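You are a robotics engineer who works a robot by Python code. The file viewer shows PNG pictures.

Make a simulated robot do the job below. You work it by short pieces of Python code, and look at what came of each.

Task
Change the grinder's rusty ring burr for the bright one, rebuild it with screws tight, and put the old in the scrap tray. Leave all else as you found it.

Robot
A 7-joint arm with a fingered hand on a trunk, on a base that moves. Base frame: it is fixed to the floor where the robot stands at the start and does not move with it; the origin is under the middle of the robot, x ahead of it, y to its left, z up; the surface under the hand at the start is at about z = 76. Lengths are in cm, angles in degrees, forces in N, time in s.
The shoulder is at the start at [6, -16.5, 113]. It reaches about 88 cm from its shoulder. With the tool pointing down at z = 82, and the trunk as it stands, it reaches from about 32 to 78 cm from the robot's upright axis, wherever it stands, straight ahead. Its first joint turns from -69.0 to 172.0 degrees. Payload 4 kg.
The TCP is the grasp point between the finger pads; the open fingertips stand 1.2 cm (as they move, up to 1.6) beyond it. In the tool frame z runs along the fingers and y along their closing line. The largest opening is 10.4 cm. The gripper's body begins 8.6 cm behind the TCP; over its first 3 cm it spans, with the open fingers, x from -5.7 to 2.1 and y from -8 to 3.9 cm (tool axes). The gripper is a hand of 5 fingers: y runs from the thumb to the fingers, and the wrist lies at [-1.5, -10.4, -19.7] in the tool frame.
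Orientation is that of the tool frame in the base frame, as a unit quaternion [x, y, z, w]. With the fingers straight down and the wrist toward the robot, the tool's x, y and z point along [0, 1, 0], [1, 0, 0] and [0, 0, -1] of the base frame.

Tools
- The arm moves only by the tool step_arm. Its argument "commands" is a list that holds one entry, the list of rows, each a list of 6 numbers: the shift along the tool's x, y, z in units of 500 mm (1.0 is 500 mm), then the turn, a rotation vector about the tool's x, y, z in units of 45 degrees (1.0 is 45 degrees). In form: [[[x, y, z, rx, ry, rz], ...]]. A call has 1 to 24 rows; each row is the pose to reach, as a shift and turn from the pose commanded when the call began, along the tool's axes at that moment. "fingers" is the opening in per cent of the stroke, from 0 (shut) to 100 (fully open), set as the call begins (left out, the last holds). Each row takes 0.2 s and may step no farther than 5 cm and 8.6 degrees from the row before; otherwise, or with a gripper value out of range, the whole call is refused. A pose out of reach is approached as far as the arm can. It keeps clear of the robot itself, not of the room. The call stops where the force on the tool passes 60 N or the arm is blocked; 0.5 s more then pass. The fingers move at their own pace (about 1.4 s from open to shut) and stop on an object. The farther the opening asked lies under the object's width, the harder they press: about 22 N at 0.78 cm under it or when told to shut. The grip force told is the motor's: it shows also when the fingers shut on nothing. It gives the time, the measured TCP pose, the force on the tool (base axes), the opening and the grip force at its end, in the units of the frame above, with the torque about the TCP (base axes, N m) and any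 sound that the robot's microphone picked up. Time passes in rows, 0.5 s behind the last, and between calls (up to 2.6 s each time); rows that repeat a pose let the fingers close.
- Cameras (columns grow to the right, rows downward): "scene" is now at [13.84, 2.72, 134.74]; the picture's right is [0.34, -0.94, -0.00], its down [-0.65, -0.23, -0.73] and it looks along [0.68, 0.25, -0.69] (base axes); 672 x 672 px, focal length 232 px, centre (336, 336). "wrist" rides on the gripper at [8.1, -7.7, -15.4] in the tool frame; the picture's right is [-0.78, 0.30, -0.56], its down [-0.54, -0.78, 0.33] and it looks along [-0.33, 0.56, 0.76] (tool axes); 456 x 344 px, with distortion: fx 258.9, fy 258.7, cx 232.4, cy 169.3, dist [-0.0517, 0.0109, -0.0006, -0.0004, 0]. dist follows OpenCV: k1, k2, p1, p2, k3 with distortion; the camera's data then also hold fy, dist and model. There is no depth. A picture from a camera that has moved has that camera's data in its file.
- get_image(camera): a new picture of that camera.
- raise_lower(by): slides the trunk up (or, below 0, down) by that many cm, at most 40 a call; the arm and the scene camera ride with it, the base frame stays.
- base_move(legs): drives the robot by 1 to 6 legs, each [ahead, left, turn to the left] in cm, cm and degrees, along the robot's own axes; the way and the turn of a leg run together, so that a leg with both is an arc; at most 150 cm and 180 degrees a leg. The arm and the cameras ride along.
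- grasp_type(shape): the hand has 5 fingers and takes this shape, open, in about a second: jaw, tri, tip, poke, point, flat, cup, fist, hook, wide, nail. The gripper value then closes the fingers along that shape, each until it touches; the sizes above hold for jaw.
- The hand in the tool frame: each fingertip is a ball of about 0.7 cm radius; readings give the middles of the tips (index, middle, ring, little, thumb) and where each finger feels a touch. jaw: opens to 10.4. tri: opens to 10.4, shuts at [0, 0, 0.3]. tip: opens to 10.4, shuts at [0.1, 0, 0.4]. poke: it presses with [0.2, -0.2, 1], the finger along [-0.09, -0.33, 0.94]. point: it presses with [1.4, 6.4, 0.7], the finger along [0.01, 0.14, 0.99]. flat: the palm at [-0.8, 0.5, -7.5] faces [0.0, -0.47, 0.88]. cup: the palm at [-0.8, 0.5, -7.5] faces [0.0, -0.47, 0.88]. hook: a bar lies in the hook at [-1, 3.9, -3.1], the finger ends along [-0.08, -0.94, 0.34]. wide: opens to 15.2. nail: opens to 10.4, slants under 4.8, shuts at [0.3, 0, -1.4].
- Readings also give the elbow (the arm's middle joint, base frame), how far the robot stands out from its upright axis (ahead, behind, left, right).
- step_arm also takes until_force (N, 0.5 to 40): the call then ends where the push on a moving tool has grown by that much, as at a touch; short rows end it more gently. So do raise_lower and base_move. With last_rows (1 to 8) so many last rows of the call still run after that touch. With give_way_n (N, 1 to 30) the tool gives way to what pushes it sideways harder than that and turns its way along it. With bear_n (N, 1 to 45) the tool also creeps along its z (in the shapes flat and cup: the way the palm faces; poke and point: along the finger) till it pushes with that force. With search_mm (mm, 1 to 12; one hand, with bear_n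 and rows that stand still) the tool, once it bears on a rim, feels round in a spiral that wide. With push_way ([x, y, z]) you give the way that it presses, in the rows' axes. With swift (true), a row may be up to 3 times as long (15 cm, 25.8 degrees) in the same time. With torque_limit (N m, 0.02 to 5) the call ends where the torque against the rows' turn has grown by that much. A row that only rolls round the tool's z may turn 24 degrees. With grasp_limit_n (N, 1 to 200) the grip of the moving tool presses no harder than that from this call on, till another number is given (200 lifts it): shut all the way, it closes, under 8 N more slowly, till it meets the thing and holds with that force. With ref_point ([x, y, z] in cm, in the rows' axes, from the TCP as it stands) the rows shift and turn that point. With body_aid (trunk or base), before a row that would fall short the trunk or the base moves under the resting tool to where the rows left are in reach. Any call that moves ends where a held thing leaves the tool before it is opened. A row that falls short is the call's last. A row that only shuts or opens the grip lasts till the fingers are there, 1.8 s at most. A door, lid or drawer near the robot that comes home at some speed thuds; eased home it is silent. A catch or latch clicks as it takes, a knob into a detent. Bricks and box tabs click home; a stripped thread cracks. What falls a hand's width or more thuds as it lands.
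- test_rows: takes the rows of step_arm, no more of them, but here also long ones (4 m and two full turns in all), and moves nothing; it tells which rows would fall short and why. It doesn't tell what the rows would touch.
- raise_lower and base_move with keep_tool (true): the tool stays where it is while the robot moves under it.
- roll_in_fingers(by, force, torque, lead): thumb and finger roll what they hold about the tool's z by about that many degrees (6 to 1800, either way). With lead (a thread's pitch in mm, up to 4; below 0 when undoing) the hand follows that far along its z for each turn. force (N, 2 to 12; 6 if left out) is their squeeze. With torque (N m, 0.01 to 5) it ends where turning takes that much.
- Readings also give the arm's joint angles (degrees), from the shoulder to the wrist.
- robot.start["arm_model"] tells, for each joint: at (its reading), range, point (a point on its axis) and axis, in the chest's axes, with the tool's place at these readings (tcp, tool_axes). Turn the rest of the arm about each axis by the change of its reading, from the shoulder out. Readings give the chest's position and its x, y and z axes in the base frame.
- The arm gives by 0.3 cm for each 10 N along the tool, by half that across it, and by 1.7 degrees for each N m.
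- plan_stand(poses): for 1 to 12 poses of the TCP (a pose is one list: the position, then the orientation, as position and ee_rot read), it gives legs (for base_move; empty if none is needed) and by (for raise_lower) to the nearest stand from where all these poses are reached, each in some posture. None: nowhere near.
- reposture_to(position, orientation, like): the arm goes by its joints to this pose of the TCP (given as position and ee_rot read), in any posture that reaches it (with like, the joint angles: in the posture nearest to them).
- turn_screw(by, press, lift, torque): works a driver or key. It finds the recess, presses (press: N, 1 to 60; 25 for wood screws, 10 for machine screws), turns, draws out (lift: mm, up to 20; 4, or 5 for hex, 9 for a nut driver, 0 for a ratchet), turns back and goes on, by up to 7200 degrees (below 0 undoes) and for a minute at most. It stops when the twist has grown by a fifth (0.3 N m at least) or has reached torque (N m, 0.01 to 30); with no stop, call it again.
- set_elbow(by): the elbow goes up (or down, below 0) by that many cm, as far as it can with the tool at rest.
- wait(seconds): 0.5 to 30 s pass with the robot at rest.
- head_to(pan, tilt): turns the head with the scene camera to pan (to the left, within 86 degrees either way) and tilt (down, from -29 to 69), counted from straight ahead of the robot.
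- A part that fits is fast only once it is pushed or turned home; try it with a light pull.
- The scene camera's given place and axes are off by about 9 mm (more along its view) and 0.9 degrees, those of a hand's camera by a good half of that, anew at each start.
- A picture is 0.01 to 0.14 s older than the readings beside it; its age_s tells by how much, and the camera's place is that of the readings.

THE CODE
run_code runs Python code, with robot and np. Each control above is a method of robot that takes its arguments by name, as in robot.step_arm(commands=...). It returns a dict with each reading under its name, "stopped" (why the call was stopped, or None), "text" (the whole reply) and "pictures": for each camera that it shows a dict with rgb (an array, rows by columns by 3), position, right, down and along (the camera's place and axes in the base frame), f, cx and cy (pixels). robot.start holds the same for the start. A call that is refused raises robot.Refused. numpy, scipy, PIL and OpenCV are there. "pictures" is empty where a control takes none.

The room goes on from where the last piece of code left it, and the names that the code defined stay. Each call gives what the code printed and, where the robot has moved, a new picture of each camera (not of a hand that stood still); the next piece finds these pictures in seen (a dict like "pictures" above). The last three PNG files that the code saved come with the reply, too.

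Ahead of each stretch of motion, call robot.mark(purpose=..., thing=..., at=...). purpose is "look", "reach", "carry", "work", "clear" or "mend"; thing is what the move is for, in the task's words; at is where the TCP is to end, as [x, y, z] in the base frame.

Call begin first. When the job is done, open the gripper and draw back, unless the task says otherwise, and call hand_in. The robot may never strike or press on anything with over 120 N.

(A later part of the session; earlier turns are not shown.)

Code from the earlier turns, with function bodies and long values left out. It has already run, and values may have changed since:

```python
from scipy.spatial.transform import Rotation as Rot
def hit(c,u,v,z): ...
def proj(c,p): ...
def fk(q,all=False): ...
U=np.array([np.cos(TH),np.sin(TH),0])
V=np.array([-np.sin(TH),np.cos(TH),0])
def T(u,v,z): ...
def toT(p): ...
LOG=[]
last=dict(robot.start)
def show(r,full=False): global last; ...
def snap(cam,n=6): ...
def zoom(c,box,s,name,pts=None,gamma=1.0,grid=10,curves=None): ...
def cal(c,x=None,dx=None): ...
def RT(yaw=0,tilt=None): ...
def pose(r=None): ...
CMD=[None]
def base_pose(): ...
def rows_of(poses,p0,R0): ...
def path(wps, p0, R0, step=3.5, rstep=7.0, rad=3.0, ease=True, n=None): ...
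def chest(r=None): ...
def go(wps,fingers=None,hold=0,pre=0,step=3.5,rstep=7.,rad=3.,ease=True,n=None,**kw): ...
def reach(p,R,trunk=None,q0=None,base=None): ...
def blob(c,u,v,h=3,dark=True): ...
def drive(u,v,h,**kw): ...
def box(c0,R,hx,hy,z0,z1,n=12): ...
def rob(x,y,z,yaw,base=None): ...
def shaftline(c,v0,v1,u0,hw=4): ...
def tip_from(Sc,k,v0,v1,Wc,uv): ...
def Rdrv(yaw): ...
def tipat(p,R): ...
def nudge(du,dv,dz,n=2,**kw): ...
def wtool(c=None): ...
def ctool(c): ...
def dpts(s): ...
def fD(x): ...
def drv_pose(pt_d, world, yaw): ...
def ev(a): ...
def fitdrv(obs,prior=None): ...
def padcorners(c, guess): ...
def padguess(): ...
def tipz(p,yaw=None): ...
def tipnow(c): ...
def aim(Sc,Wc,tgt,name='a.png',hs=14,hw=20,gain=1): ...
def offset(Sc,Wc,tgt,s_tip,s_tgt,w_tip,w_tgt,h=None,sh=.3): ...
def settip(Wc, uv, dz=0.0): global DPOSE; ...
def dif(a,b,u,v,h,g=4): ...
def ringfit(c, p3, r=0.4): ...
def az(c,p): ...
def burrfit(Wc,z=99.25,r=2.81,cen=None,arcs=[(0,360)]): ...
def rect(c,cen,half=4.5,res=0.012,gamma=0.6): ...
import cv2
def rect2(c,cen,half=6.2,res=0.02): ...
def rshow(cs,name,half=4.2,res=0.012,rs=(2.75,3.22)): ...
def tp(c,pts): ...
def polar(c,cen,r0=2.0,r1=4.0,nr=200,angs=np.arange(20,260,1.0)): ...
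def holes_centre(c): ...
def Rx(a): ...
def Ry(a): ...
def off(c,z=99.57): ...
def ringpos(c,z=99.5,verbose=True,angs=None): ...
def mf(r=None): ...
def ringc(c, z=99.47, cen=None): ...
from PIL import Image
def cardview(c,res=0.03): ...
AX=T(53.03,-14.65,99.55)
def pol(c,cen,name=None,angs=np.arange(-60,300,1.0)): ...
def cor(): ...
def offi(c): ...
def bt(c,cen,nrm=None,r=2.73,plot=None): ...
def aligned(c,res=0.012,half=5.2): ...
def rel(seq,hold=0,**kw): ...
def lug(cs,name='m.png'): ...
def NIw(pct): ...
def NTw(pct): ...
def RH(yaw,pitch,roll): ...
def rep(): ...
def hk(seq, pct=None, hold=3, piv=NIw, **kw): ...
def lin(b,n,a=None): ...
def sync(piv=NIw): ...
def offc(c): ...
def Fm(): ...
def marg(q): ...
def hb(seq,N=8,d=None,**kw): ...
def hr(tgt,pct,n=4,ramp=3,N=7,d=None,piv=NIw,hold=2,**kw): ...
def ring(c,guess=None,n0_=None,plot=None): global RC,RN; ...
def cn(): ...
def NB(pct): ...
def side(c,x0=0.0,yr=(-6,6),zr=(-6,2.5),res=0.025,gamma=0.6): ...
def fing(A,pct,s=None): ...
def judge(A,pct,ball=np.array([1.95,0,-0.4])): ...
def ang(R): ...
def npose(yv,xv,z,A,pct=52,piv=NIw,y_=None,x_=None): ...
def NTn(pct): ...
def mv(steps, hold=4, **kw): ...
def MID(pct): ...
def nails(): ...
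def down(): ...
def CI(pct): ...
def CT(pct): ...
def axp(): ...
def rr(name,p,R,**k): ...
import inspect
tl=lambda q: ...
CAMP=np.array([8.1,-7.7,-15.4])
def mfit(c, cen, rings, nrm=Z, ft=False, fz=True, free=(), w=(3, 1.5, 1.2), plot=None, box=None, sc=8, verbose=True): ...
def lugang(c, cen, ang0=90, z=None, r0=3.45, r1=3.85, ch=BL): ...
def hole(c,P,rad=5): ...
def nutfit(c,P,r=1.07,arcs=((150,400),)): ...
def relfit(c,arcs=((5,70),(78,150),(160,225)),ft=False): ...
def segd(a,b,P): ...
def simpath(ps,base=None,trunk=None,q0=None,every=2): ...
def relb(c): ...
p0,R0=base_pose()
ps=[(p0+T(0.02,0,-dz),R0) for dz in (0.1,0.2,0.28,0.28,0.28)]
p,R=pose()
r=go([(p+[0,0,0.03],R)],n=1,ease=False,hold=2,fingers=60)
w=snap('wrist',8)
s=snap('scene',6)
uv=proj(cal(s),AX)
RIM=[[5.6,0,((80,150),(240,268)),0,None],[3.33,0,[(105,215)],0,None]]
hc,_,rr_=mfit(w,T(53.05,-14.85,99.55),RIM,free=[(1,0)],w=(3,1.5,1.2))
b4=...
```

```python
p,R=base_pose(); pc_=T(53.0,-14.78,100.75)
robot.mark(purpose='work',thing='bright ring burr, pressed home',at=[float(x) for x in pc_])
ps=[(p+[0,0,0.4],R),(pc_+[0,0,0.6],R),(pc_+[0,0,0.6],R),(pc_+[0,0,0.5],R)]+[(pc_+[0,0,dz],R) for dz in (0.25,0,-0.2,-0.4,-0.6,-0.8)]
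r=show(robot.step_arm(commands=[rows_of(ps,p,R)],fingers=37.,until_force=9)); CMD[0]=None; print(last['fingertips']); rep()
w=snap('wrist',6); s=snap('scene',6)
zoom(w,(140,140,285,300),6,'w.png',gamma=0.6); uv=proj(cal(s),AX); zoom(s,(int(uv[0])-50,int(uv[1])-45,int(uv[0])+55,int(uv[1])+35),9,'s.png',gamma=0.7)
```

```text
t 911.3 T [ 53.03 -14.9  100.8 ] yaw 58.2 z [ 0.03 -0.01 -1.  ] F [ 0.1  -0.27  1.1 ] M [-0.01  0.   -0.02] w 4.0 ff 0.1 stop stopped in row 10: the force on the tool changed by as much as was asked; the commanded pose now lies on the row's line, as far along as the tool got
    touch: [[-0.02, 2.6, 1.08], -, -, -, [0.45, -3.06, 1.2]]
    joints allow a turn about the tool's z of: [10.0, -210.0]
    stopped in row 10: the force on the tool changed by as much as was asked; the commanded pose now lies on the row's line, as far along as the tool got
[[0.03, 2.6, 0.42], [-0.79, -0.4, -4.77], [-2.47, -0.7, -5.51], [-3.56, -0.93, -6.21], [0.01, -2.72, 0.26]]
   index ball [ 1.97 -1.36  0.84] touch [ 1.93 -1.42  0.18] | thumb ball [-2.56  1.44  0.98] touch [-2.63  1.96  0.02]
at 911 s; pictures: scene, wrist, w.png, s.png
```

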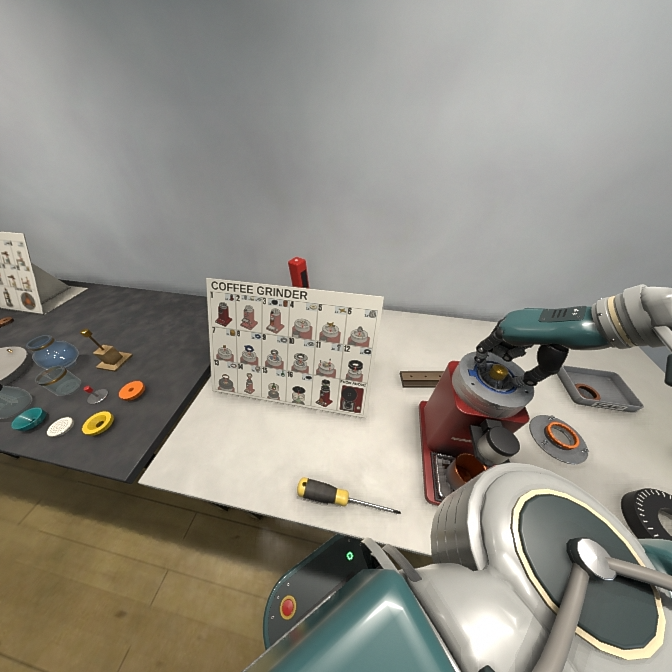

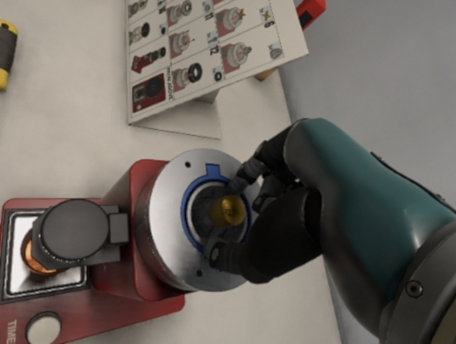

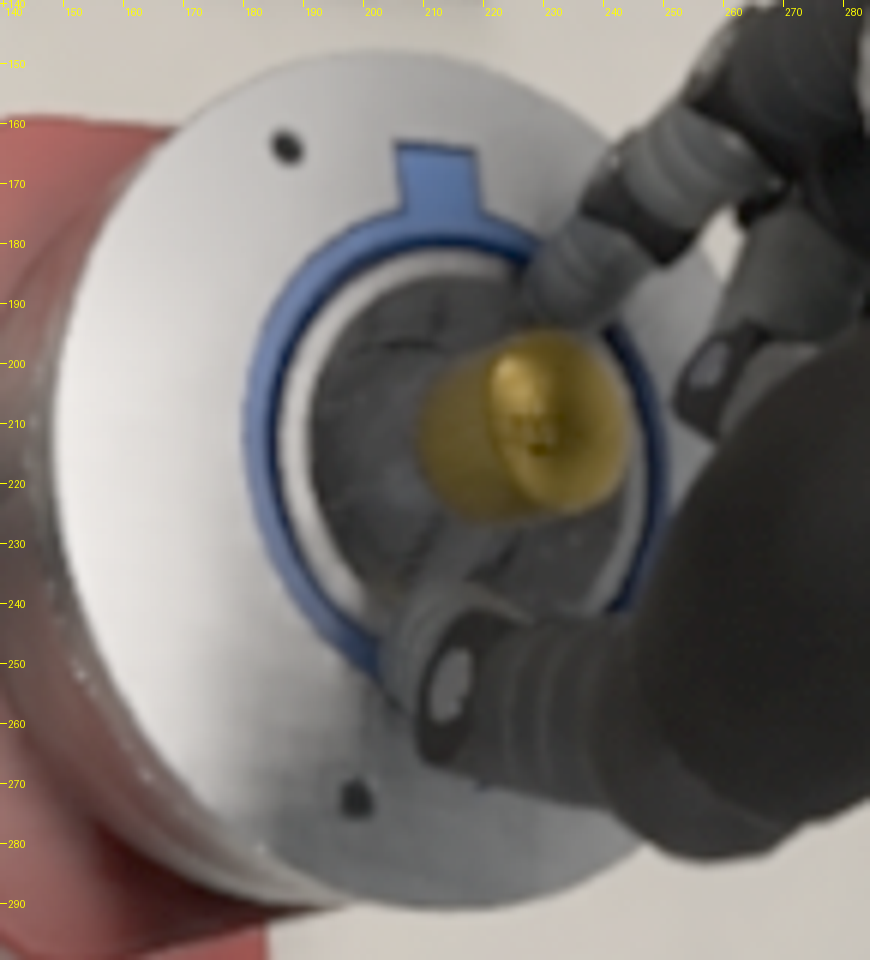

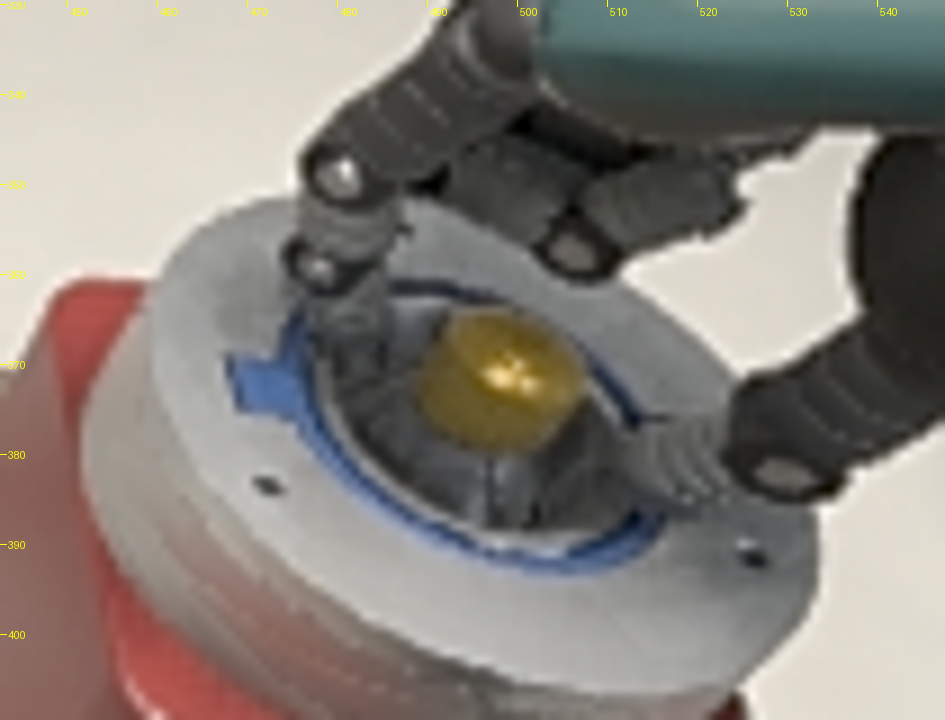

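```python
p,R=pose(); CMD[0]=None
robot.mark(purpose='clear',thing='bright ring burr',at=[float(x) for x in T(54,-17,106)])
r=go([(p+[0,0,3],R),(T(55,-16,106),RH(62,0,0))],fingers=60,rad=1.5,hold=1)
w=snap('wrist',8); s=snap('scene',6)
hc,_,rr_=mfit(w,T(53.05,-14.85,99.55),[[5.6,0,((30,150),(240,300)),0,None],[3.33,0,[(105,215)],0,None]],free=[(1,0)],w=(3,1.5,1.2))
b4,n4,_=mfit(w,hc,[[2.75,0,[(60,215),(255,335)],-1,None],[2.43,0,[(110,215),(240,335)],1,None]],ft=True,w=(2,1.2)); print(toT(b4-hc))
zoom(w,(100,150,250,300),6,'w.png',gamma=0.6); uv=proj(cal(s),AX); zoom(s,(int(uv[0])-50,int(uv[1])-45,int(uv[0])+55,int(uv[1])+35),9,'s.png',gamma=0.7)
for i in range(86,103):
    c=LOG[i]; print(i,c['cam'],c['rd']['clock'],c['rd']['shape'],toT(c['tcp']),ang(c['R']).round(0),c['rd']['gripper_width'],np.round(c['rd']['joint angles']),c['rd']['chest position'][2],toT([*c['rd']['robot x, y, heading'][:2],0])[:2],round(c['rd']['robot x, y, heading'][2]-25.3))
```

```text
t 912.8 T [ 54.98 -15.99 105.93] yaw 61.6 z [ 0. -0. -1.] F [ 0.52  0.86 -0.3 ] M [-0.03  0.03  0.03] w 6.02 ff 0.1 stop None
    joints allow a turn about the tool's z of: [20.0, -260.0]
centre [ 53.26 -14.94  99.45] tilt [0. 0.] rings [(5.6, 0.0), (3.37, 0.0)] n [57, 36] res 0.11
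centre [ 53.32 -14.97  99.35] tilt [0.  0.4] rings [(2.75, 0.0), (2.43, 0.0)] n [77, 66] res 0.10
[ 0.06 -0.03 -0.1 ]
86 wrist 329.9 jaw [ 60.27 -14.82 106.55] [ 6. -2. -4.] 3.27 [-15.  99.  24. 126.  75. -62.  51.] 118.98 [8.99 6.13] 10
87 wrist 337.7 jaw [ 88.28  30.35 102.09] [-20.  -2.  -4.] 3.23 [-49. 134.  28.  84.  80. -59.  96.] 118.77 [12.68 23.56] 39
88 scene 337.7 jaw [ 88.28  30.35 102.09] [-20.  -2.  -4.] 3.23 [-49. 134.  28.  84.  80. -59.  96.] 118.77 [12.68 23.56] 39
89 wrist 341.8 jaw [88.38 30.45 93.87] [-20.  -2.  -4.] 3.24 [-59. 136.  27.  83.  74. -53. 105.] 118.77 [12.68 23.56] 39
90 wrist 346.8 jaw [ 66.07  29.89 112.17] [35. -0.  0.] 7.32 [-10. 108.  27. 125.  86. -67.  50.] 118.88 [12.68 23.56] 39
91 scene 351.8 tri [ 53.02 -14.73 103.84] [35. -0. -0.] 7.9 [ -6.  71.  28. 133.  82. -82.  11.] 118.98 [9.54 5.89] 10
92 wrist 351.8 tri [ 53.02 -14.73 103.84] [35. -0. -0.] 7.9 [ -6.  71.  28. 133.  82. -82.  11.] 118.98 [9.54 5.89] 10
93 wrist 354.5 tri [ 53.3  -14.92 101.25] [35. -0. -0.] 4.76 [ -9.  68.  27. 133.  78. -80.   8.] 118.88 [9.54 5.88] 10
94 scene 354.5 tri [ 53.3  -14.92 101.25] [35. -0. -0.] 4.76 [ -9.  68.  27. 133.  78. -80.   8.] 118.88 [9.54 5.88] 10
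95 wrist 356.8 tri [ 53.2  -14.96 104.26] [35. -0. -0.] 3.97 [ -5.  72.  28. 132.  83. -82.  11.] 118.87 [9.54 5.89] 10
96 scene 356.8 tri [ 53.2  -14.96 104.26] [35. -0. -0.] 3.97 [ -5.  72.  28. 132.  83. -82.  11.] 118.87 [9.54 5.89] 10
97 wrist 363.0 tri [ 56.9  -40.03  81.08] [35. -0. -0.] 3.97 [-13.  54.  42.  90.  79. -86. -46.] 109.82 [9.54 5.89] 10
98 scene 363.0 tri [ 56.9  -40.03  81.08] [35. -0. -0.] 3.97 [-13.  54.  42.  90.  79. -86. -46.] 109.82 [9.54 5.89] 10
99 wrist 366.2 tri [ 57.18 -40.03  77.7 ] [35. -0. -0.] 4.02 [-13.  51.  40.  88.  78. -83. -50.] 109.81 [9.54 5.89] 10
100 scene 366.2 tri [ 57.18 -40.03  77.7 ] [35. -0. -0.] 4.02 [-13.  51.  40.  88.  78. -83. -50.] 109.81 [9.54 5.89] 10
101 wrist 368.5 tri [ 57.19 -39.98  77.66] [35. -0. -0.] 6.53 [-13.  51.  40.  88.  78. -83. -50.] 109.82 [9.54 5.89] 10
102 wrist 371.7 tri [ 58.32 -20.37 103.36] [ 0. -0.  1.] 6.53 [ -7.  92.  32. 124.  80. -84.  44.] 109.92 [9.54 5.89] 10
at 913 s; pictures: scene, wrist, w.png, s.png
```

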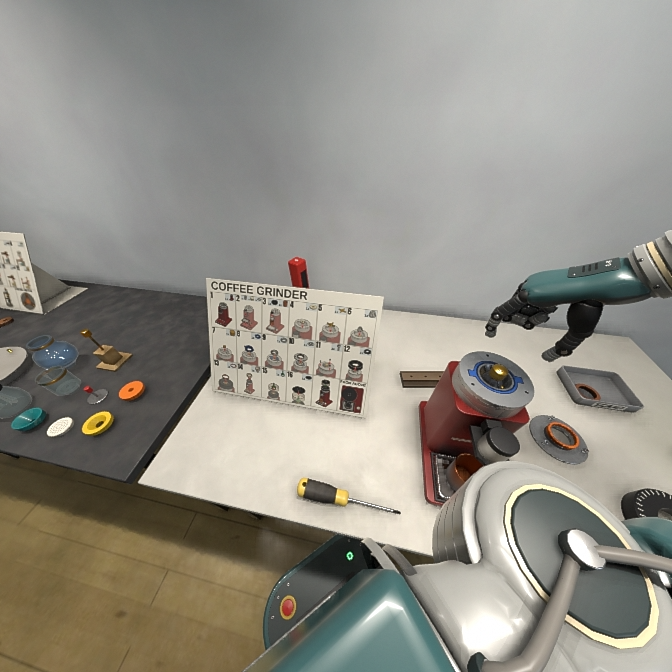

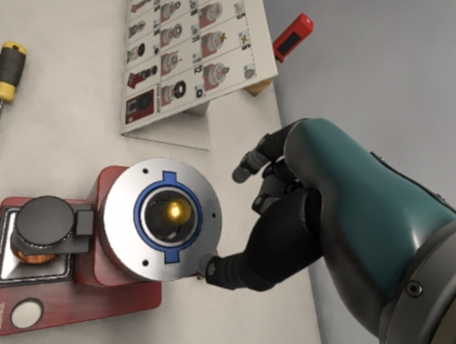

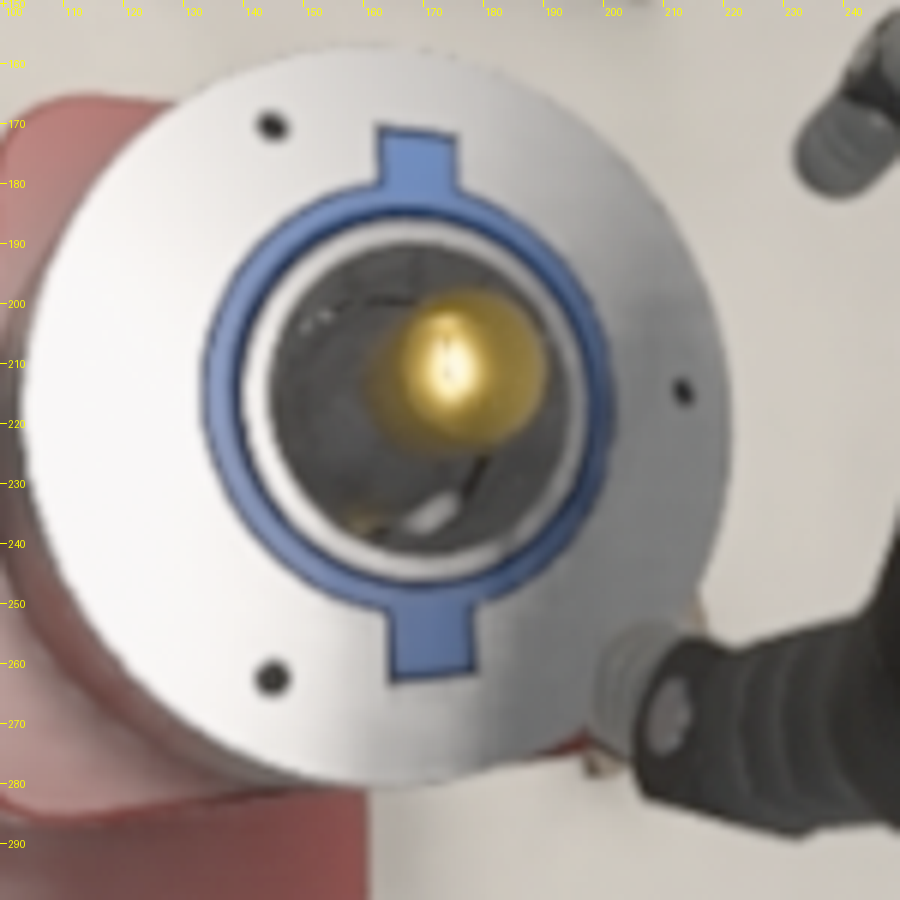

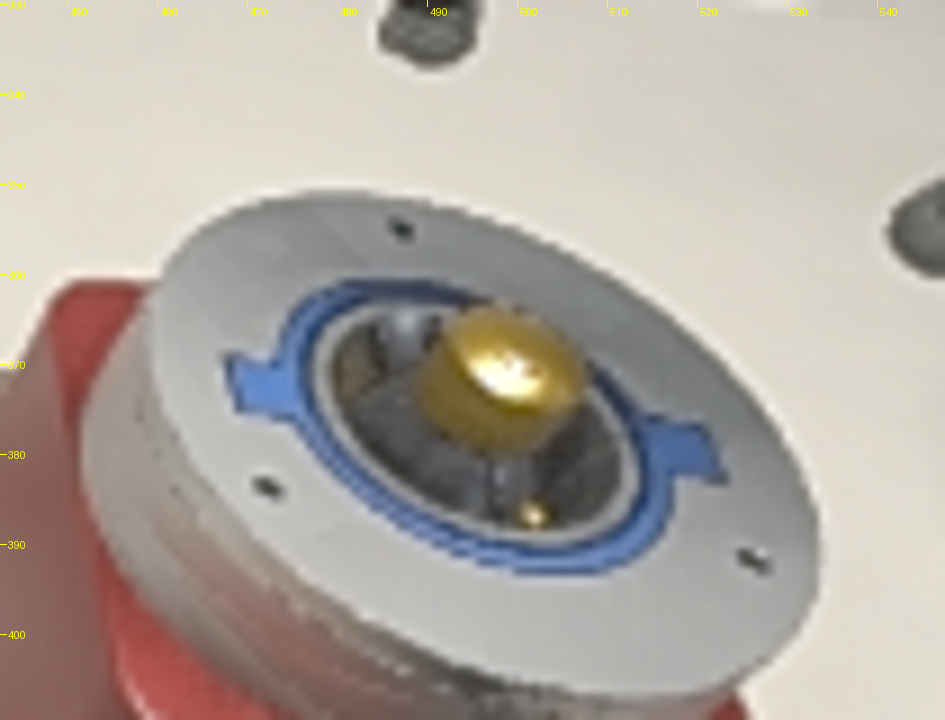

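```python
WH=w; HC=hc.copy()
HP=[hit(cal(w),*hole(w,hc+q),hc[2])-hc for q in (T(-2.3,4.05,0),T(4.7,0,0),T(-2.35,-4.05,0))]
m=np.mean(HP,0); print(toT(m))
for q in HP: print(toT(q),np.linalg.norm(q-m).round(3),np.degrees(np.arctan2((q-m)@V,(q-m)@U)).round(2))
ims=[]
for i in (92,93,95,97,99,101):
    zoom(LOG[i],(135,135,305,305),3.2,'/tmp/_t.bmp',gamma=0.7,grid=20); ims.append(Image.open('/tmp/_t.bmp').copy())
M=Image.new('RGB',(544*3,544*2))
for i,im in enumerate(ims): M.paste(im,((i%3)*544,(i//3)*544))
M.save('m.png')
uv=proj(cal(s),T(57.1,-40,77)); zoom(s,(int(uv[0])-40,int(uv[1])-35,int(uv[0])+40,int(uv[1])+35),11,'s.png',gamma=0.8)
```

```text
[-0.02  0.02  0.  ]
[-2.3   4.04  0.  ] 4.624 119.52
[ 4.58 -0.02  0.  ] 4.602 -0.46
[-2.35 -3.97  0.  ] 4.614 -120.23
at 913 s; pictures: m.png, s.png
```

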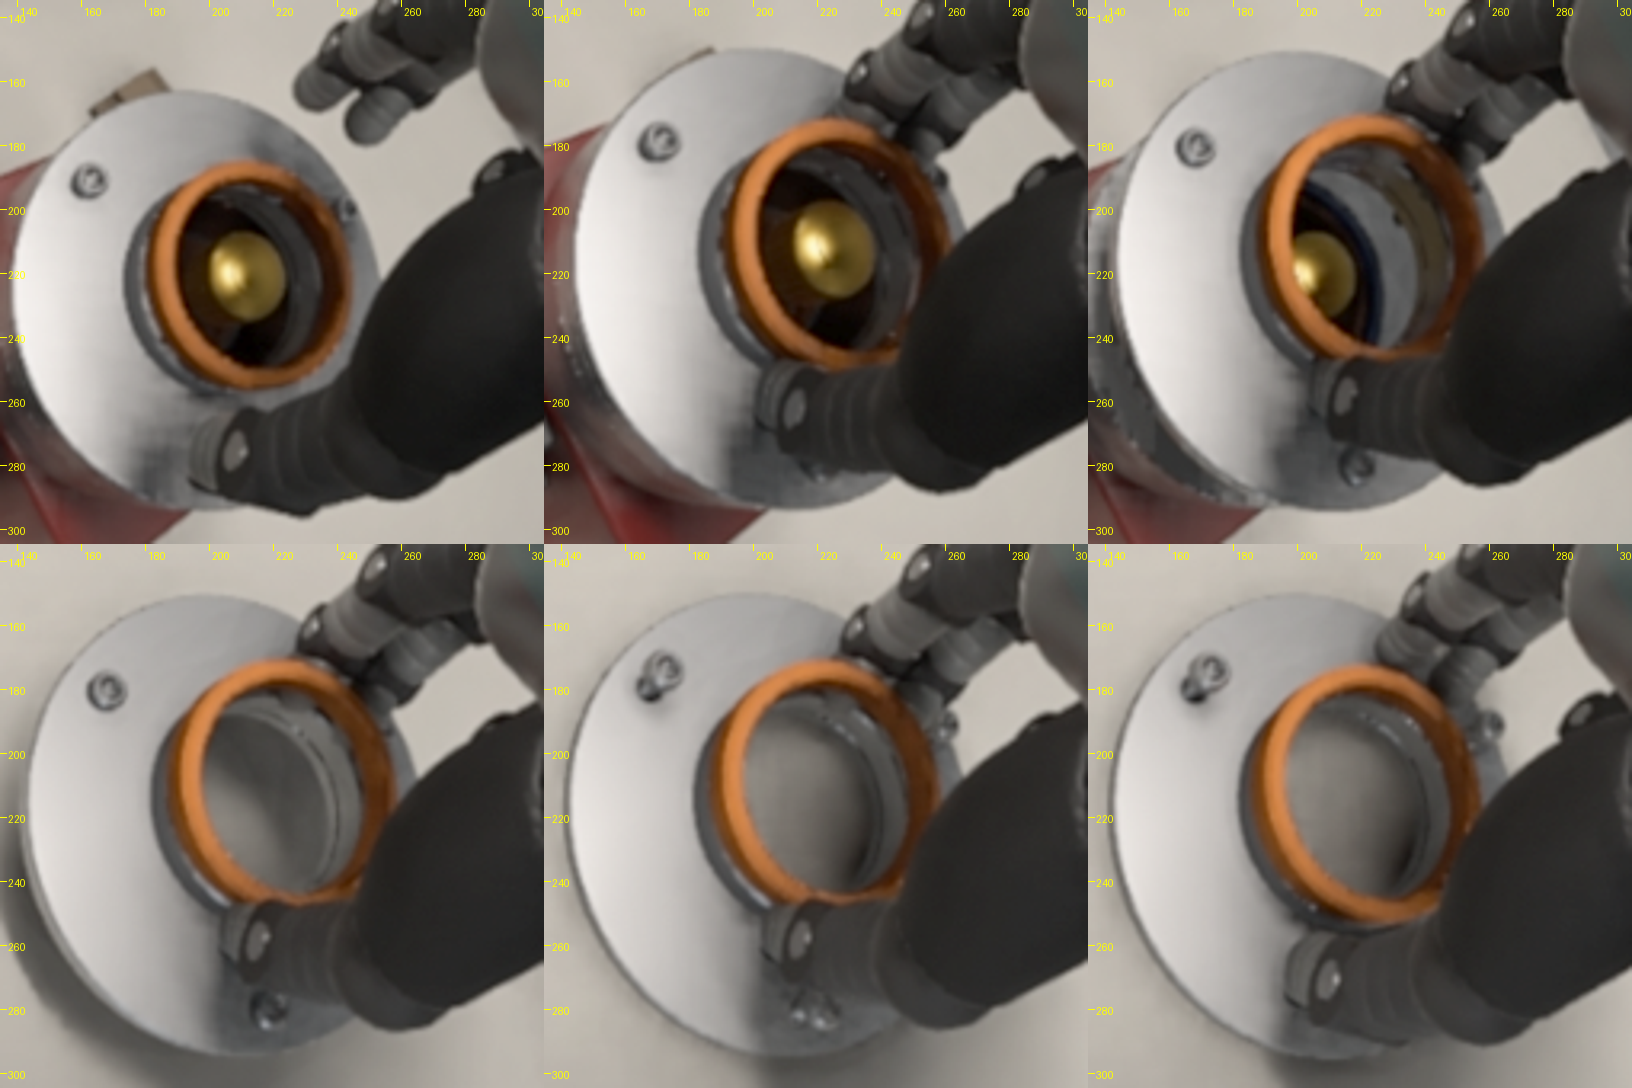

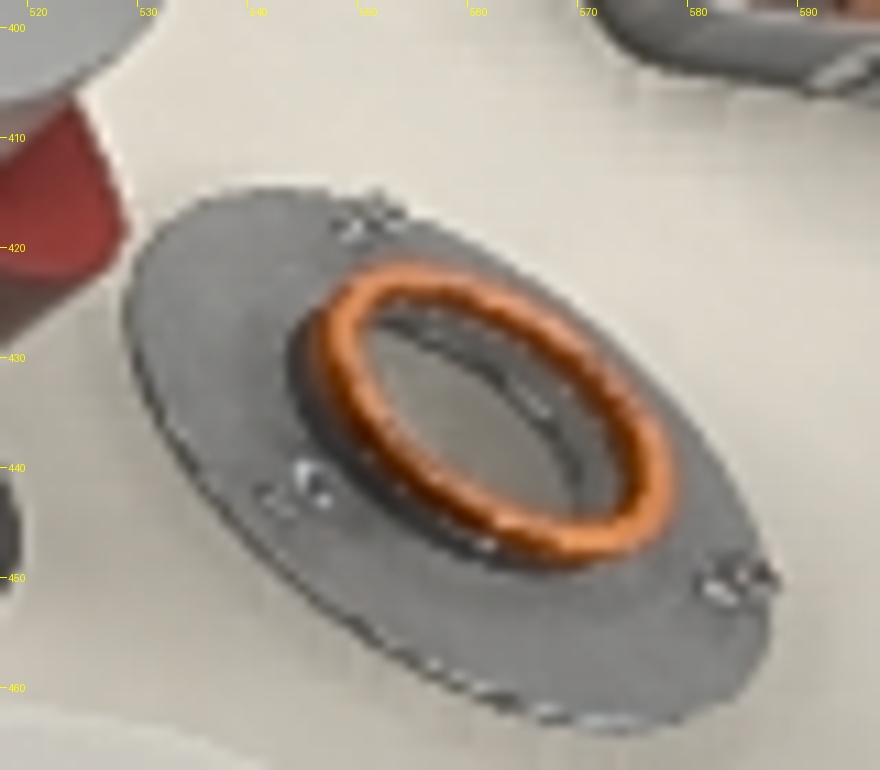

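```python
print([ (i,LOG[i]['rd']['contact_force']) for i in (95,97)])
# rectify the card from the best views
def cardimg(c,res=0.03):
    cc=cal(c); o=T(68.6,46.5,102.3); ex=-V; b=T(53.2,46.5,76); ey=(b-o)/np.linalg.norm(b-o)
    A,B=np.meshgrid(np.arange(0,42.5,res),np.arange(0,31,res)); P=o+A[...,None]*ex+B[...,None]*ey
    uv=proj(cc,P.reshape(-1,3)).reshape(*A.shape,2).astype(np.float32); return cv2.remap(c['rgb'],uv[...,0],uv[...,1],cv2.INTER_LANCZOS4)
best=[]
for i,c in enumerate(LOG):
    cc=cal(c); q=T(61,25,89); d=q-cc['position']
    if d@cc['along']>5:
        uv=proj(cc,q); H,W=c['rgb'].shape[:2]
        if 20<uv[0]<W-20 and 20<uv[1]<H-20:
            a=proj(cc,q+V)-uv; b=proj(cc,q+T(0.5,0,0.86))-uv; best.append((abs(a[0]*b[1]-a[1]*b[0])**.5*np.sign(-d@T(-0.86,0,0.5)),i,c['cam']))
best.sort(reverse=True); print(best[:10])
Image.fromarray(cardimg(LOG[best[0][1]])).save('m.png'); Image.fromarray(cardimg(s)).save('s.png')
```

```text
[(95, [-0.2, -0.3, -1.7]), (97, [0.0, -0.5, -1.5])]
[(np.float64(6.4329058433536845), 90, 'wrist'), (np.float64(5.478907794271271), 71, 'wrist'), (np.float64(5.401489800415259), 69, 'wrist'), (np.float64(5.370135533618175), 73, 'wrist'), (np.float64(5.322335060663757), 22, 'scene'), (np.float64(5.322122594511299), 19, 'scene'), (np.float64(5.31514493099171), 27, 'scene'), (np.float64(5.313657273411511), 17, 'scene'), (np.float64(5.313269620975517), 14, 'scene'), (np.float64(5.313119670101782), 75, 'wrist')]
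at 913 s; pictures: m.png, s.png
```

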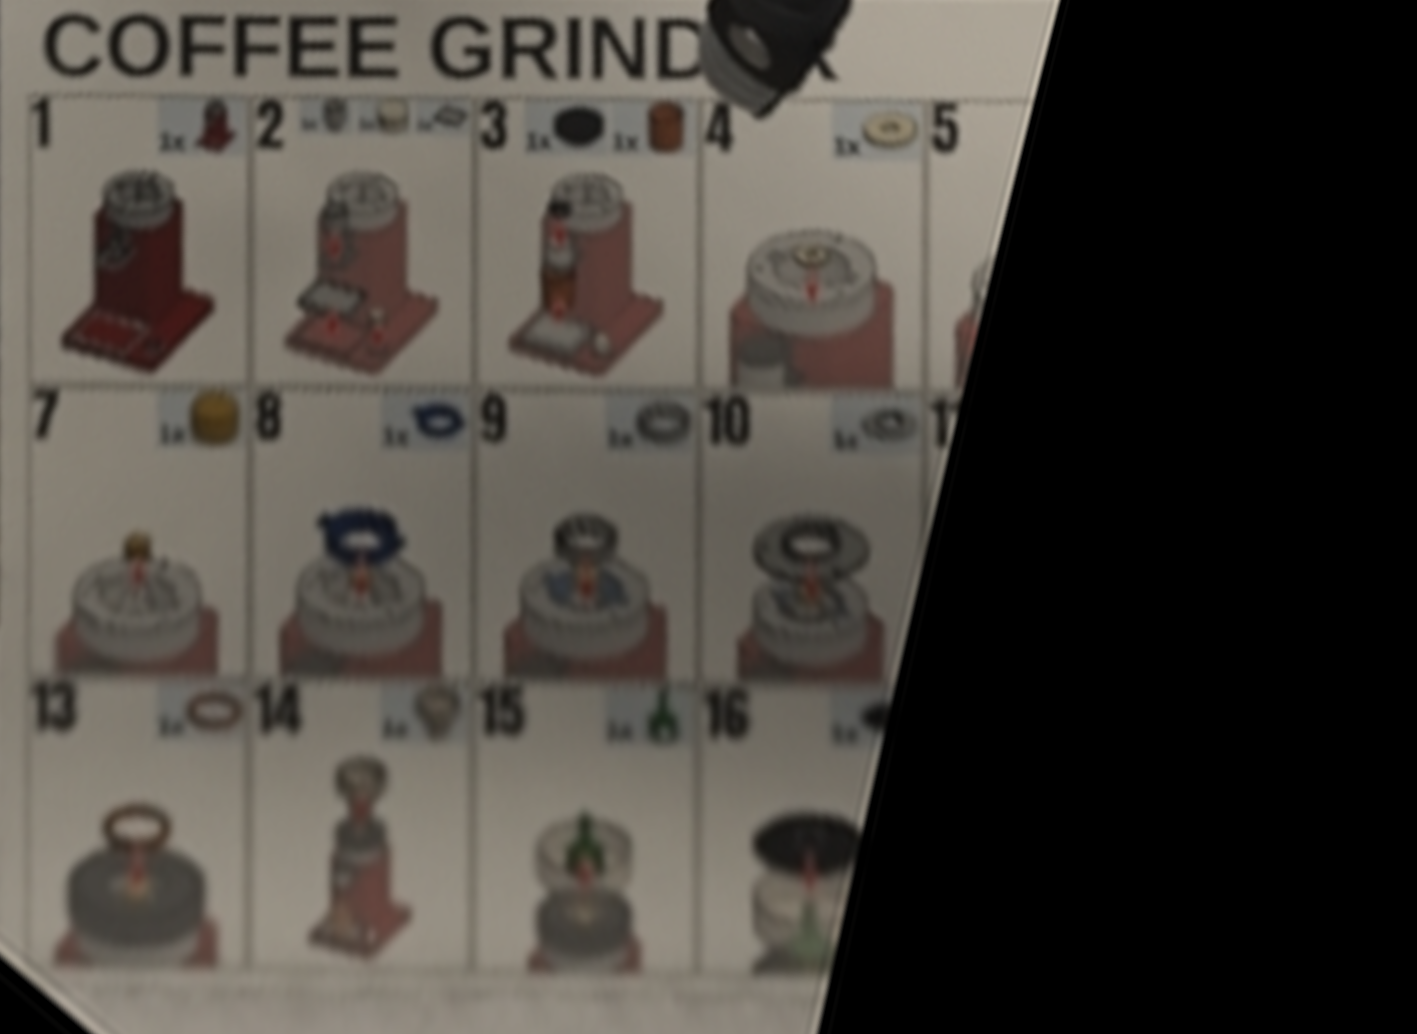

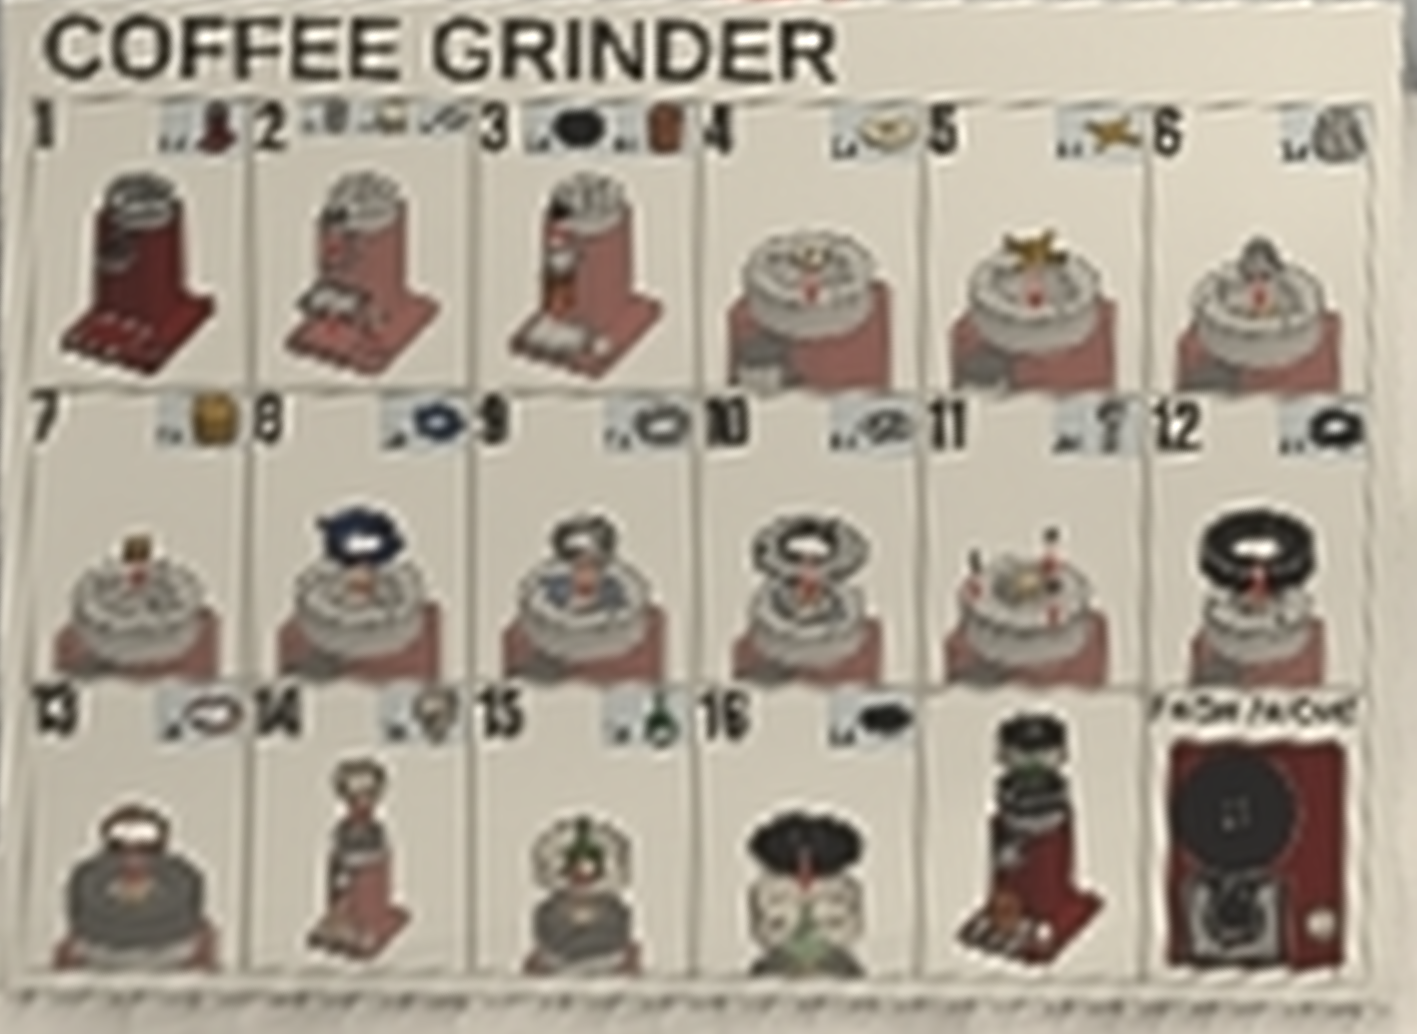

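```python
OBS={'nut':np.array([53,-14.8,101.7]),'hous':np.array([50,-20,99.5]),'hop':np.array([52,-59,88.])}
print(last['joint angles'],toT(last['elbow']))
x,y,hd=last['robot x, y, heading']; o=np.array([x,y,0]); p,R=pose()
for b in [(9.5,5.9,10),(7,4,8)]:
    print(b); Rz_=Rot.from_euler('z',b[2]+25.3-hd,degrees=True).as_matrix()
    pa=Rz_@(p-o)+T(b[0],b[1],0); Ra_=Rz_@R
    q=simpath(path([(T(55,-39,90),RT(35)),(T(57.2,-40,77.7),RT(35))],pa,Ra_),base=b,every=3)
    print(' back'); q=simpath(path([(T(57,-38,100),RT(35)),(T(54,-20,106),RT(35)),(T(53.2,-14.9,101.3),RT(35))],T(57.2,-40,77.7),RT(35)),base=b,every=4,q0=q)
```

```text
[85.9, 139.6, -56.7, 124.2, -51.0, 80.6, 151.1] [ 24.82 -38.68 112.68]
(9.5, 5.9, 10)
[ 36.3 -32.8 105.1] e 0.0 [ 86. 138. -60. 122. -52.  80. 149.] el [ -1. -37. 113.] wr [ 28. -39. 125.] cam [ 25. -30. 121.] {'nut': 42.0, 'hous': 38.7, 'hop': 48.1}
[ 43.  -35.   99.6] e 0.0 [ 84. 128. -70. 116. -60.  70. 146.] el [  4. -40. 113.] wr [ 35. -42. 119.] cam [ 31. -32. 116.] {'nut': 37.0, 'hous': 33.1, 'hop': 39.5}
[ 50.2 -37.4  93.9] e 0.0 [ 82. 117. -79. 106. -63.  63. 140.] el [ 10. -42. 112.] wr [ 42. -44. 114.] cam [ 38. -35. 110.] {'nut': 33.7, 'hous': 29.3, 'hop': 31.0}
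[ 55.5 -39.2  87. ] e 0.0 [ 81. 107. -89.  94. -61.  54. 132.] el [ 16. -43. 111.] wr [ 48. -46. 107.] cam [ 44. -37. 103.] {'nut': 32.5, 'hous': 27.5, 'hop': 22.9}
[ 57.  -39.9  78.6] e 0.0 [  79.  100. -101.   87.  -52.   43.  121.] el [ 20. -43. 110.] wr [ 49. -47.  98.] cam [ 45. -38.  95.] {'nut': 32.7, 'hous': 27.0, 'hop': 16.0}
[ 57.2 -40.   77.7] e 0.0 [  78.   99. -103.   86.  -51.   42.  119.] el [ 20. -43. 110.] wr [ 50. -47.  97.] cam [ 45. -38.  94.] {'nut': 32.8, 'hous': 27.0, 'hop': 15.3}
 back
[ 57.2 -39.9  79.2] e 0.0 [  79.  100. -100.   87.  -53.   44.  122.] el [ 20. -43. 110.] wr [ 49. -47.  99.] cam [ 45. -38.  96.] {'nut': 32.5, 'hous': 26.9, 'hop': 16.4}
[ 57.1 -38.7  92.2] e 0.0 [ 83. 104. -81.  93. -64.  63. 138.] el [ 17. -43. 111.] wr [ 49. -46. 112.] cam [ 45. -37. 109.] {'nut': 33.0, 'hous': 28.7, 'hop': 27.4}
[ 56.1 -32.6 101.8] e 0.0 [ 87. 103. -67. 102. -70.  75. 156.] el [ 18. -43. 111.] wr [ 48. -40. 122.] cam [ 44. -30. 118.] {'nut': 32.2, 'hous': 29.4, 'hop': 37.6}
[ 54.  -20.  105.2] e 0.0 [ 32. 117. -21. 119. -57.  54. 170.] el [ 17. -40. 124.] wr [ 46. -27. 125.] cam [ 42. -18. 121.] {'nut': 27.1, 'hous': 26.6, 'hop': 48.2}
[ 53.2 -14.9 101.3] e 0.0 [ 17. 131. -18. 128. -50.  33. 170.] el [ 18. -35. 131.] wr [ 46. -22. 121.] cam [ 41. -13. 118.] {'nut': 22.0, 'hous': 22.1, 'hop': 49.9}
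(7, 4, 8)
[ 32.6 -35.4 105.1] e 0.0 [ 86. 138. -59. 123. -52.  79. 150.] el [ -5. -38. 113.] wr [ 24. -42. 125.] cam [ 21. -32. 121.] {'nut': 45.7, 'hous': 42.2, 'hop': 49.3}
[ 40.5 -36.7  99.8] e 0.0 [ 82. 126. -69. 117. -60.  69. 148.] el [  1. -42. 113.] wr [ 32. -43. 120.] cam [ 29. -34. 116.] {'nut': 39.5, 'hous': 35.5, 'hop': 40.3}
[ 48.7 -38.   94.2] e 0.0 [ 79. 112. -76. 107. -65.  61. 145.] el [  9. -45. 112.] wr [ 41. -45. 114.] cam [ 37. -35. 111.] {'nut': 34.8, 'hous': 30.3, 'hop': 31.5}
[ 55.4 -39.2  87.6] e 0.0 [ 76. 100. -83.  94. -63.  54. 137.] el [ 16. -45. 111.] wr [ 48. -46. 107.] cam [ 44. -37. 104.] {'nut': 32.5, 'hous': 27.6, 'hop': 23.4}
[ 57.  -39.9  78.7] e 0.0 [ 71.  94. -93.  86. -55.  42. 126.] el [ 19. -45. 110.] wr [ 49. -47.  98.] cam [ 45. -38.  95.] {'nut': 32.7, 'hous': 27.1, 'hop': 16.0}
[ 57.2 -40.   77.7] e 0.0 [ 71.  93. -94.  85. -54.  41. 124.] el [ 20. -45. 110.] wr [ 50. -47.  97.] cam [ 45. -38.  94.] {'nut': 32.9, 'hous': 27.2, 'hop': 15.3}
 back
[ 57.2 -39.9  79.2] e 0.0 [ 72.  94. -92.  86. -56.  42. 127.] el [ 19. -45. 110.] wr [ 49. -47.  99.] cam [ 45. -38.  96.] {'nut': 32.6, 'hous': 27.1, 'hop': 16.4}
[ 57.1 -38.7  92.2] e 0.0 [ 79.  98. -77.  92. -67.  61. 142.] el [ 17. -45. 111.] wr [ 49. -46. 112.] cam [ 45. -37. 109.] {'nut': 33.0, 'hous': 28.8, 'hop': 27.4}
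[ 56.1 -32.6 101.8] e 0.0 [ 86.  95. -66. 100. -73.  75. 159.] el [ 19. -45. 111.] wr [ 48. -40. 122.] cam [ 44. -30. 118.] {'nut': 32.2, 'hous': 29.5, 'hop': 37.2}
[ 54.  -20.  105.2] e 0.0 [ 13. 121.  -6. 116. -53.  48. 170.] el [ 17. -40. 127.] wr [ 46. -27. 125.] cam [ 42. -18. 121.] {'nut': 27.1, 'hous': 26.6, 'hop': 48.7}
[ 53.2 -14.9 101.3] e 0.0 [  3. 134.  -7. 125. -46.  28. 170.] el [ 19. -35. 133.] wr [ 46. -22. 121.] cam [ 41. -13. 118.] {'nut': 22.0, 'hous': 22.1, 'hop': 49.9}
at 913 s; pictures: none, as the robot has not moved
```

```python
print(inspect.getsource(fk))
def jsim(q0,q1,base=None,trunk=None,n=9):
    cp,cR=chest(); cp=cp.copy()
    if trunk: cp[2]=trunk
    if base is not None: cp[:2]=T(base[0],base[1],0)[:2]; cR=Rot.from_euler('z',25.3+base[2],degrees=True).as_matrix()
    for f in np.linspace(0,1,n):
        q=np.array(q0)+(np.array(q1)-np.array(q0))*f; a,b,P_=fk(q,True)
        print('%.2f'%f,'tcp',toT(cR@a+cp).round(0),'z',toT(cR@b[:,2]).round(1),'el',toT(cR@P_[3]+cp).round(0),'wr',toT(cR@P_[5]+cp).round(0),'cam',toT(cR@(a+b@CAMP)+cp).round(0))
b=(9.5,5.9,10)
for P_ in (T(57,-40,88),T(52,-38,96)):
    e,q1,el,wr=reach(P_,RT(35),q0=np.array([-13,54,42,90,79,-86,-46.]),base=b); print(q1.round(0),e)
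    jsim(last['joint angles'],q1,base=b)
```

```text
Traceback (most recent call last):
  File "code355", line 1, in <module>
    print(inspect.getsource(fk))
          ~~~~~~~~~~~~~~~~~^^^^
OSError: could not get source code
at 913 s; pictures: none, as the robot has not moved
```

```python
def jsim(q0,q1,base=None,trunk=None,n=9):
    cp,cR=chest(); cp=cp.copy()
    if trunk: cp[2]=trunk
    if base is not None: cp[:2]=T(base[0],base[1],0)[:2]; cR=Rot.from_euler('z',25.3+base[2],degrees=True).as_matrix()
    for f in np.linspace(0,1,n):
        q=np.array(q0)+(np.array(q1)-np.array(q0))*f; a,b=fk(q); P_=fk(q,True)[2]
        print('%.2f'%f,'tcp',toT(cR@a+cp).round(0),'z',toT(cR@b[:,2]).round(1),'el',toT(cR@P_[3]+cp).round(0),'wr',toT(cR@P_[5]+cp).round(0),'cam',toT(cR@(a+b@CAMP)+cp).round(0))
b=(9.5,5.9,10)
for P_ in (T(57,-40,88),T(52,-38,96)):
    e,q1,el,wr=reach(P_,RT(35),q0=np.array([-13,54,42,90,79,-86,-46.]),base=b); print(q1.round(0),e)
    jsim(last['joint angles'],q1,base=b)
```

```text
[-11.  59.  45.  90.  83. -91. -42.] 8.646594814753483e-05
0.00 tcp [ 35. -32. 106.] z [ 0. -0. -1.] el [ -2. -36. 113.] wr [ 27. -38. 126.] cam [ 24. -29. 121.]
0.12 tcp [ 46. -25. 116.] z [ 0.5  0.1 -0.9] el [  4. -39. 117.] wr [ 33. -36. 130.] cam [ 29. -27. 124.]
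0.25 tcp [ 55. -19. 126.] z [ 0.8  0.3 -0.6] el [ 10. -41. 119.] wr [ 38. -33. 132.] cam [ 36. -25. 125.]
0.38 tcp [ 61. -18. 135.] z [ 0.9  0.3 -0.2] el [ 17. -42. 118.] wr [ 44. -31. 132.] cam [ 44. -22. 127.]
0.50 tcp [ 68. -23. 138.] z [ 1.   0.  -0.1] el [ 22. -42. 115.] wr [ 48. -31. 131.] cam [ 52. -21. 128.]
0.62 tcp [ 73. -32. 131.] z [ 0.9 -0.2 -0.3] el [ 26. -42. 111.] wr [ 51. -32. 128.] cam [ 57. -24. 125.]
0.75 tcp [ 74. -39. 116.] z [ 0.7 -0.3 -0.7] el [ 27. -42. 105.] wr [ 53. -36. 123.] cam [ 59. -28. 118.]
0.88 tcp [ 68. -41.  99.] z [ 0.3 -0.2 -0.9] el [ 26. -40.  99.] wr [ 53. -41. 116.] cam [ 55. -32. 110.]
1.00 tcp [ 57. -40.  88.] z [ 0. -0. -1.] el [ 22. -39.  94.] wr [ 49. -47. 108.] cam [ 46. -38. 103.]
[ -13.   60.   58.  101.   86. -104.  -32.] 0.000342939469020431
0.00 tcp [ 35. -32. 106.] z [ 0. -0. -1.] el [ -2. -36. 113.] wr [ 27. -38. 126.] cam [ 24. -29. 121.]
0.12 tcp [ 46. -24. 116.] z [ 0.5  0.1 -0.9] el [  4. -39. 117.] wr [ 32. -35. 130.] cam [ 29. -26. 124.]
0.25 tcp [ 54. -16. 128.] z [ 0.8  0.3 -0.5] el [ 10. -41. 119.] wr [ 38. -31. 133.] cam [ 36. -22. 126.]
0.38 tcp [ 59. -15. 137.] z [ 0.9  0.3 -0.2] el [ 17. -42. 119.] wr [ 42. -28. 133.] cam [ 42. -19. 129.]
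0.50 tcp [ 64. -20. 141.] z [ 1.   0.1 -0. ] el [ 22. -42. 116.] wr [ 45. -28. 133.] cam [ 48. -18. 131.]
0.62 tcp [ 69. -29. 135.] z [ 0.9 -0.2 -0.3] el [ 26. -42. 111.] wr [ 47. -29. 131.] cam [ 53. -20. 129.]
0.75 tcp [ 70. -35. 121.] z [ 0.7 -0.2 -0.7] el [ 27. -42. 105.] wr [ 49. -33. 127.] cam [ 54. -25. 124.]
0.88 tcp [ 64. -38. 106.] z [ 0.3 -0.1 -0.9] el [ 25. -41. 100.] wr [ 48. -39. 122.] cam [ 50. -30. 117.]
1.00 tcp [ 52. -38.  96.] z [ 0.  0. -1.] el [ 21. -39.  94.] wr [ 44. -45. 116.] cam [ 41. -36. 111.]
at 913 s; pictures: none, as the robot has not moved
```

```python
robot.mark(purpose='reach',thing='top plate',at=[float(x) for x in T(57.15,-40,77.6)])
drive(9.3,5.9,10)
P_=T(52,-41,103); e,q1,el,wr=reach(P_,RT(35),q0=np.array([-13,64,42,100,79,-86,-26.])); print(q1.round(0),e,el)
try:
    r=show(robot.reposture_to(position=[float(x) for x in P_],orientation=[float(x) for x in Rot.from_matrix(RT(35)).as_quat()],like=[float(x) for x in q1])); CMD[0]=None
    print(last['joint angles'],toT(last['elbow']))
except robot.Refused as ex_: print('refused',ex_)
```

```text
t 914.8 T [ 35.07 -32.64 105.71] yaw 30.6 z [ 0. -0. -1.] F [ 0.01 -0.67  0.4 ] M [-0.06  0.01 -0.04] w 6.02 ff 0.1 stop None
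base [9.25 5.87] 9.5
[  -8.   70.   59.   92.   90. -108.  -31.] 0.0003138701768105546 [ 22.92 -41.74  99.72]
t 921.6 T [ 52.15 -40.93 102.95] yaw 35.3 z [-0. -0. -1.] F [ 0.36  0.05 -0.1 ] M [-0.01 -0.02 -0.01] w 6.02 ff 0.0 stop None
[-21.1, 72.2, 67.0, 93.2, 95.0, -103.9, -31.2] [ 20.99 -42.09 101.65]
at 922 s; pictures: scene, wrist
```

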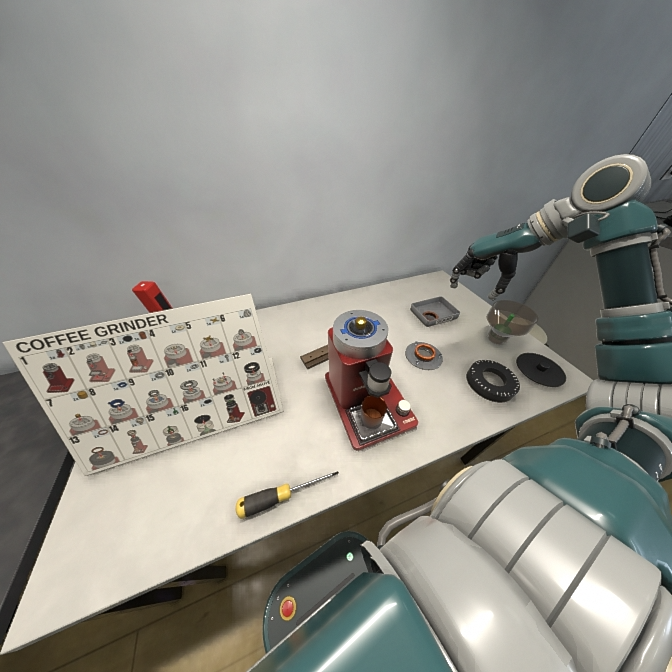

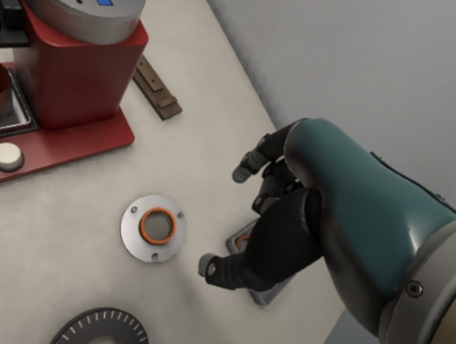

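```python
WP0=snap('wrist',6)
r=show(robot.grasp_type(shape='tri')); CMD[0]=None
r=go([(T(56.7,-40.1,88),RT(35)),(T(57.15,-40.0,81.6),RT(35))],fingers=68,hold=1); print(last['fingertips'],last['joint angles'],toT(last['elbow']))
w=snap('wrist',8); s=snap('scene',6)
zoom(w,(120,150,270,300),6.5,'w.png',gamma=0.7)
zoom(WP0,(115,188,195,268),11,'m.png',gamma=0.8)
```

```text
t 922.5 T [ 52.14 -40.94 102.96] yaw 35.3 z [-0. -0. -1.] F [-0.15  0.85  0.  ] M [0.01 0.   0.01] w 9.26 ff 0.0 stop None
t 925.1 T [ 57.05 -40.13  81.74] yaw 34.9 z [ 0. -0. -1.] F [0.49 0.1  0.4 ] M [0.01 0.03 0.  ] w 7.07 ff 0.1 stop None
    joints allow a turn about the tool's z of: [190.0, -140.0]
[[0.68, 4.2, 0.42], [-0.91, 4.21, 0.35], [-2.5, -0.65, -5.52], [-3.5, -0.83, -6.24], [0.02, -4.37, 0.29]] [-23.5, 61.2, 41.3, 90.2, 88.4, -76.2, -44.1] [ 18.39 -40.13  95.18]
at 925 s; pictures: scene, wrist, w.png, m.png
```

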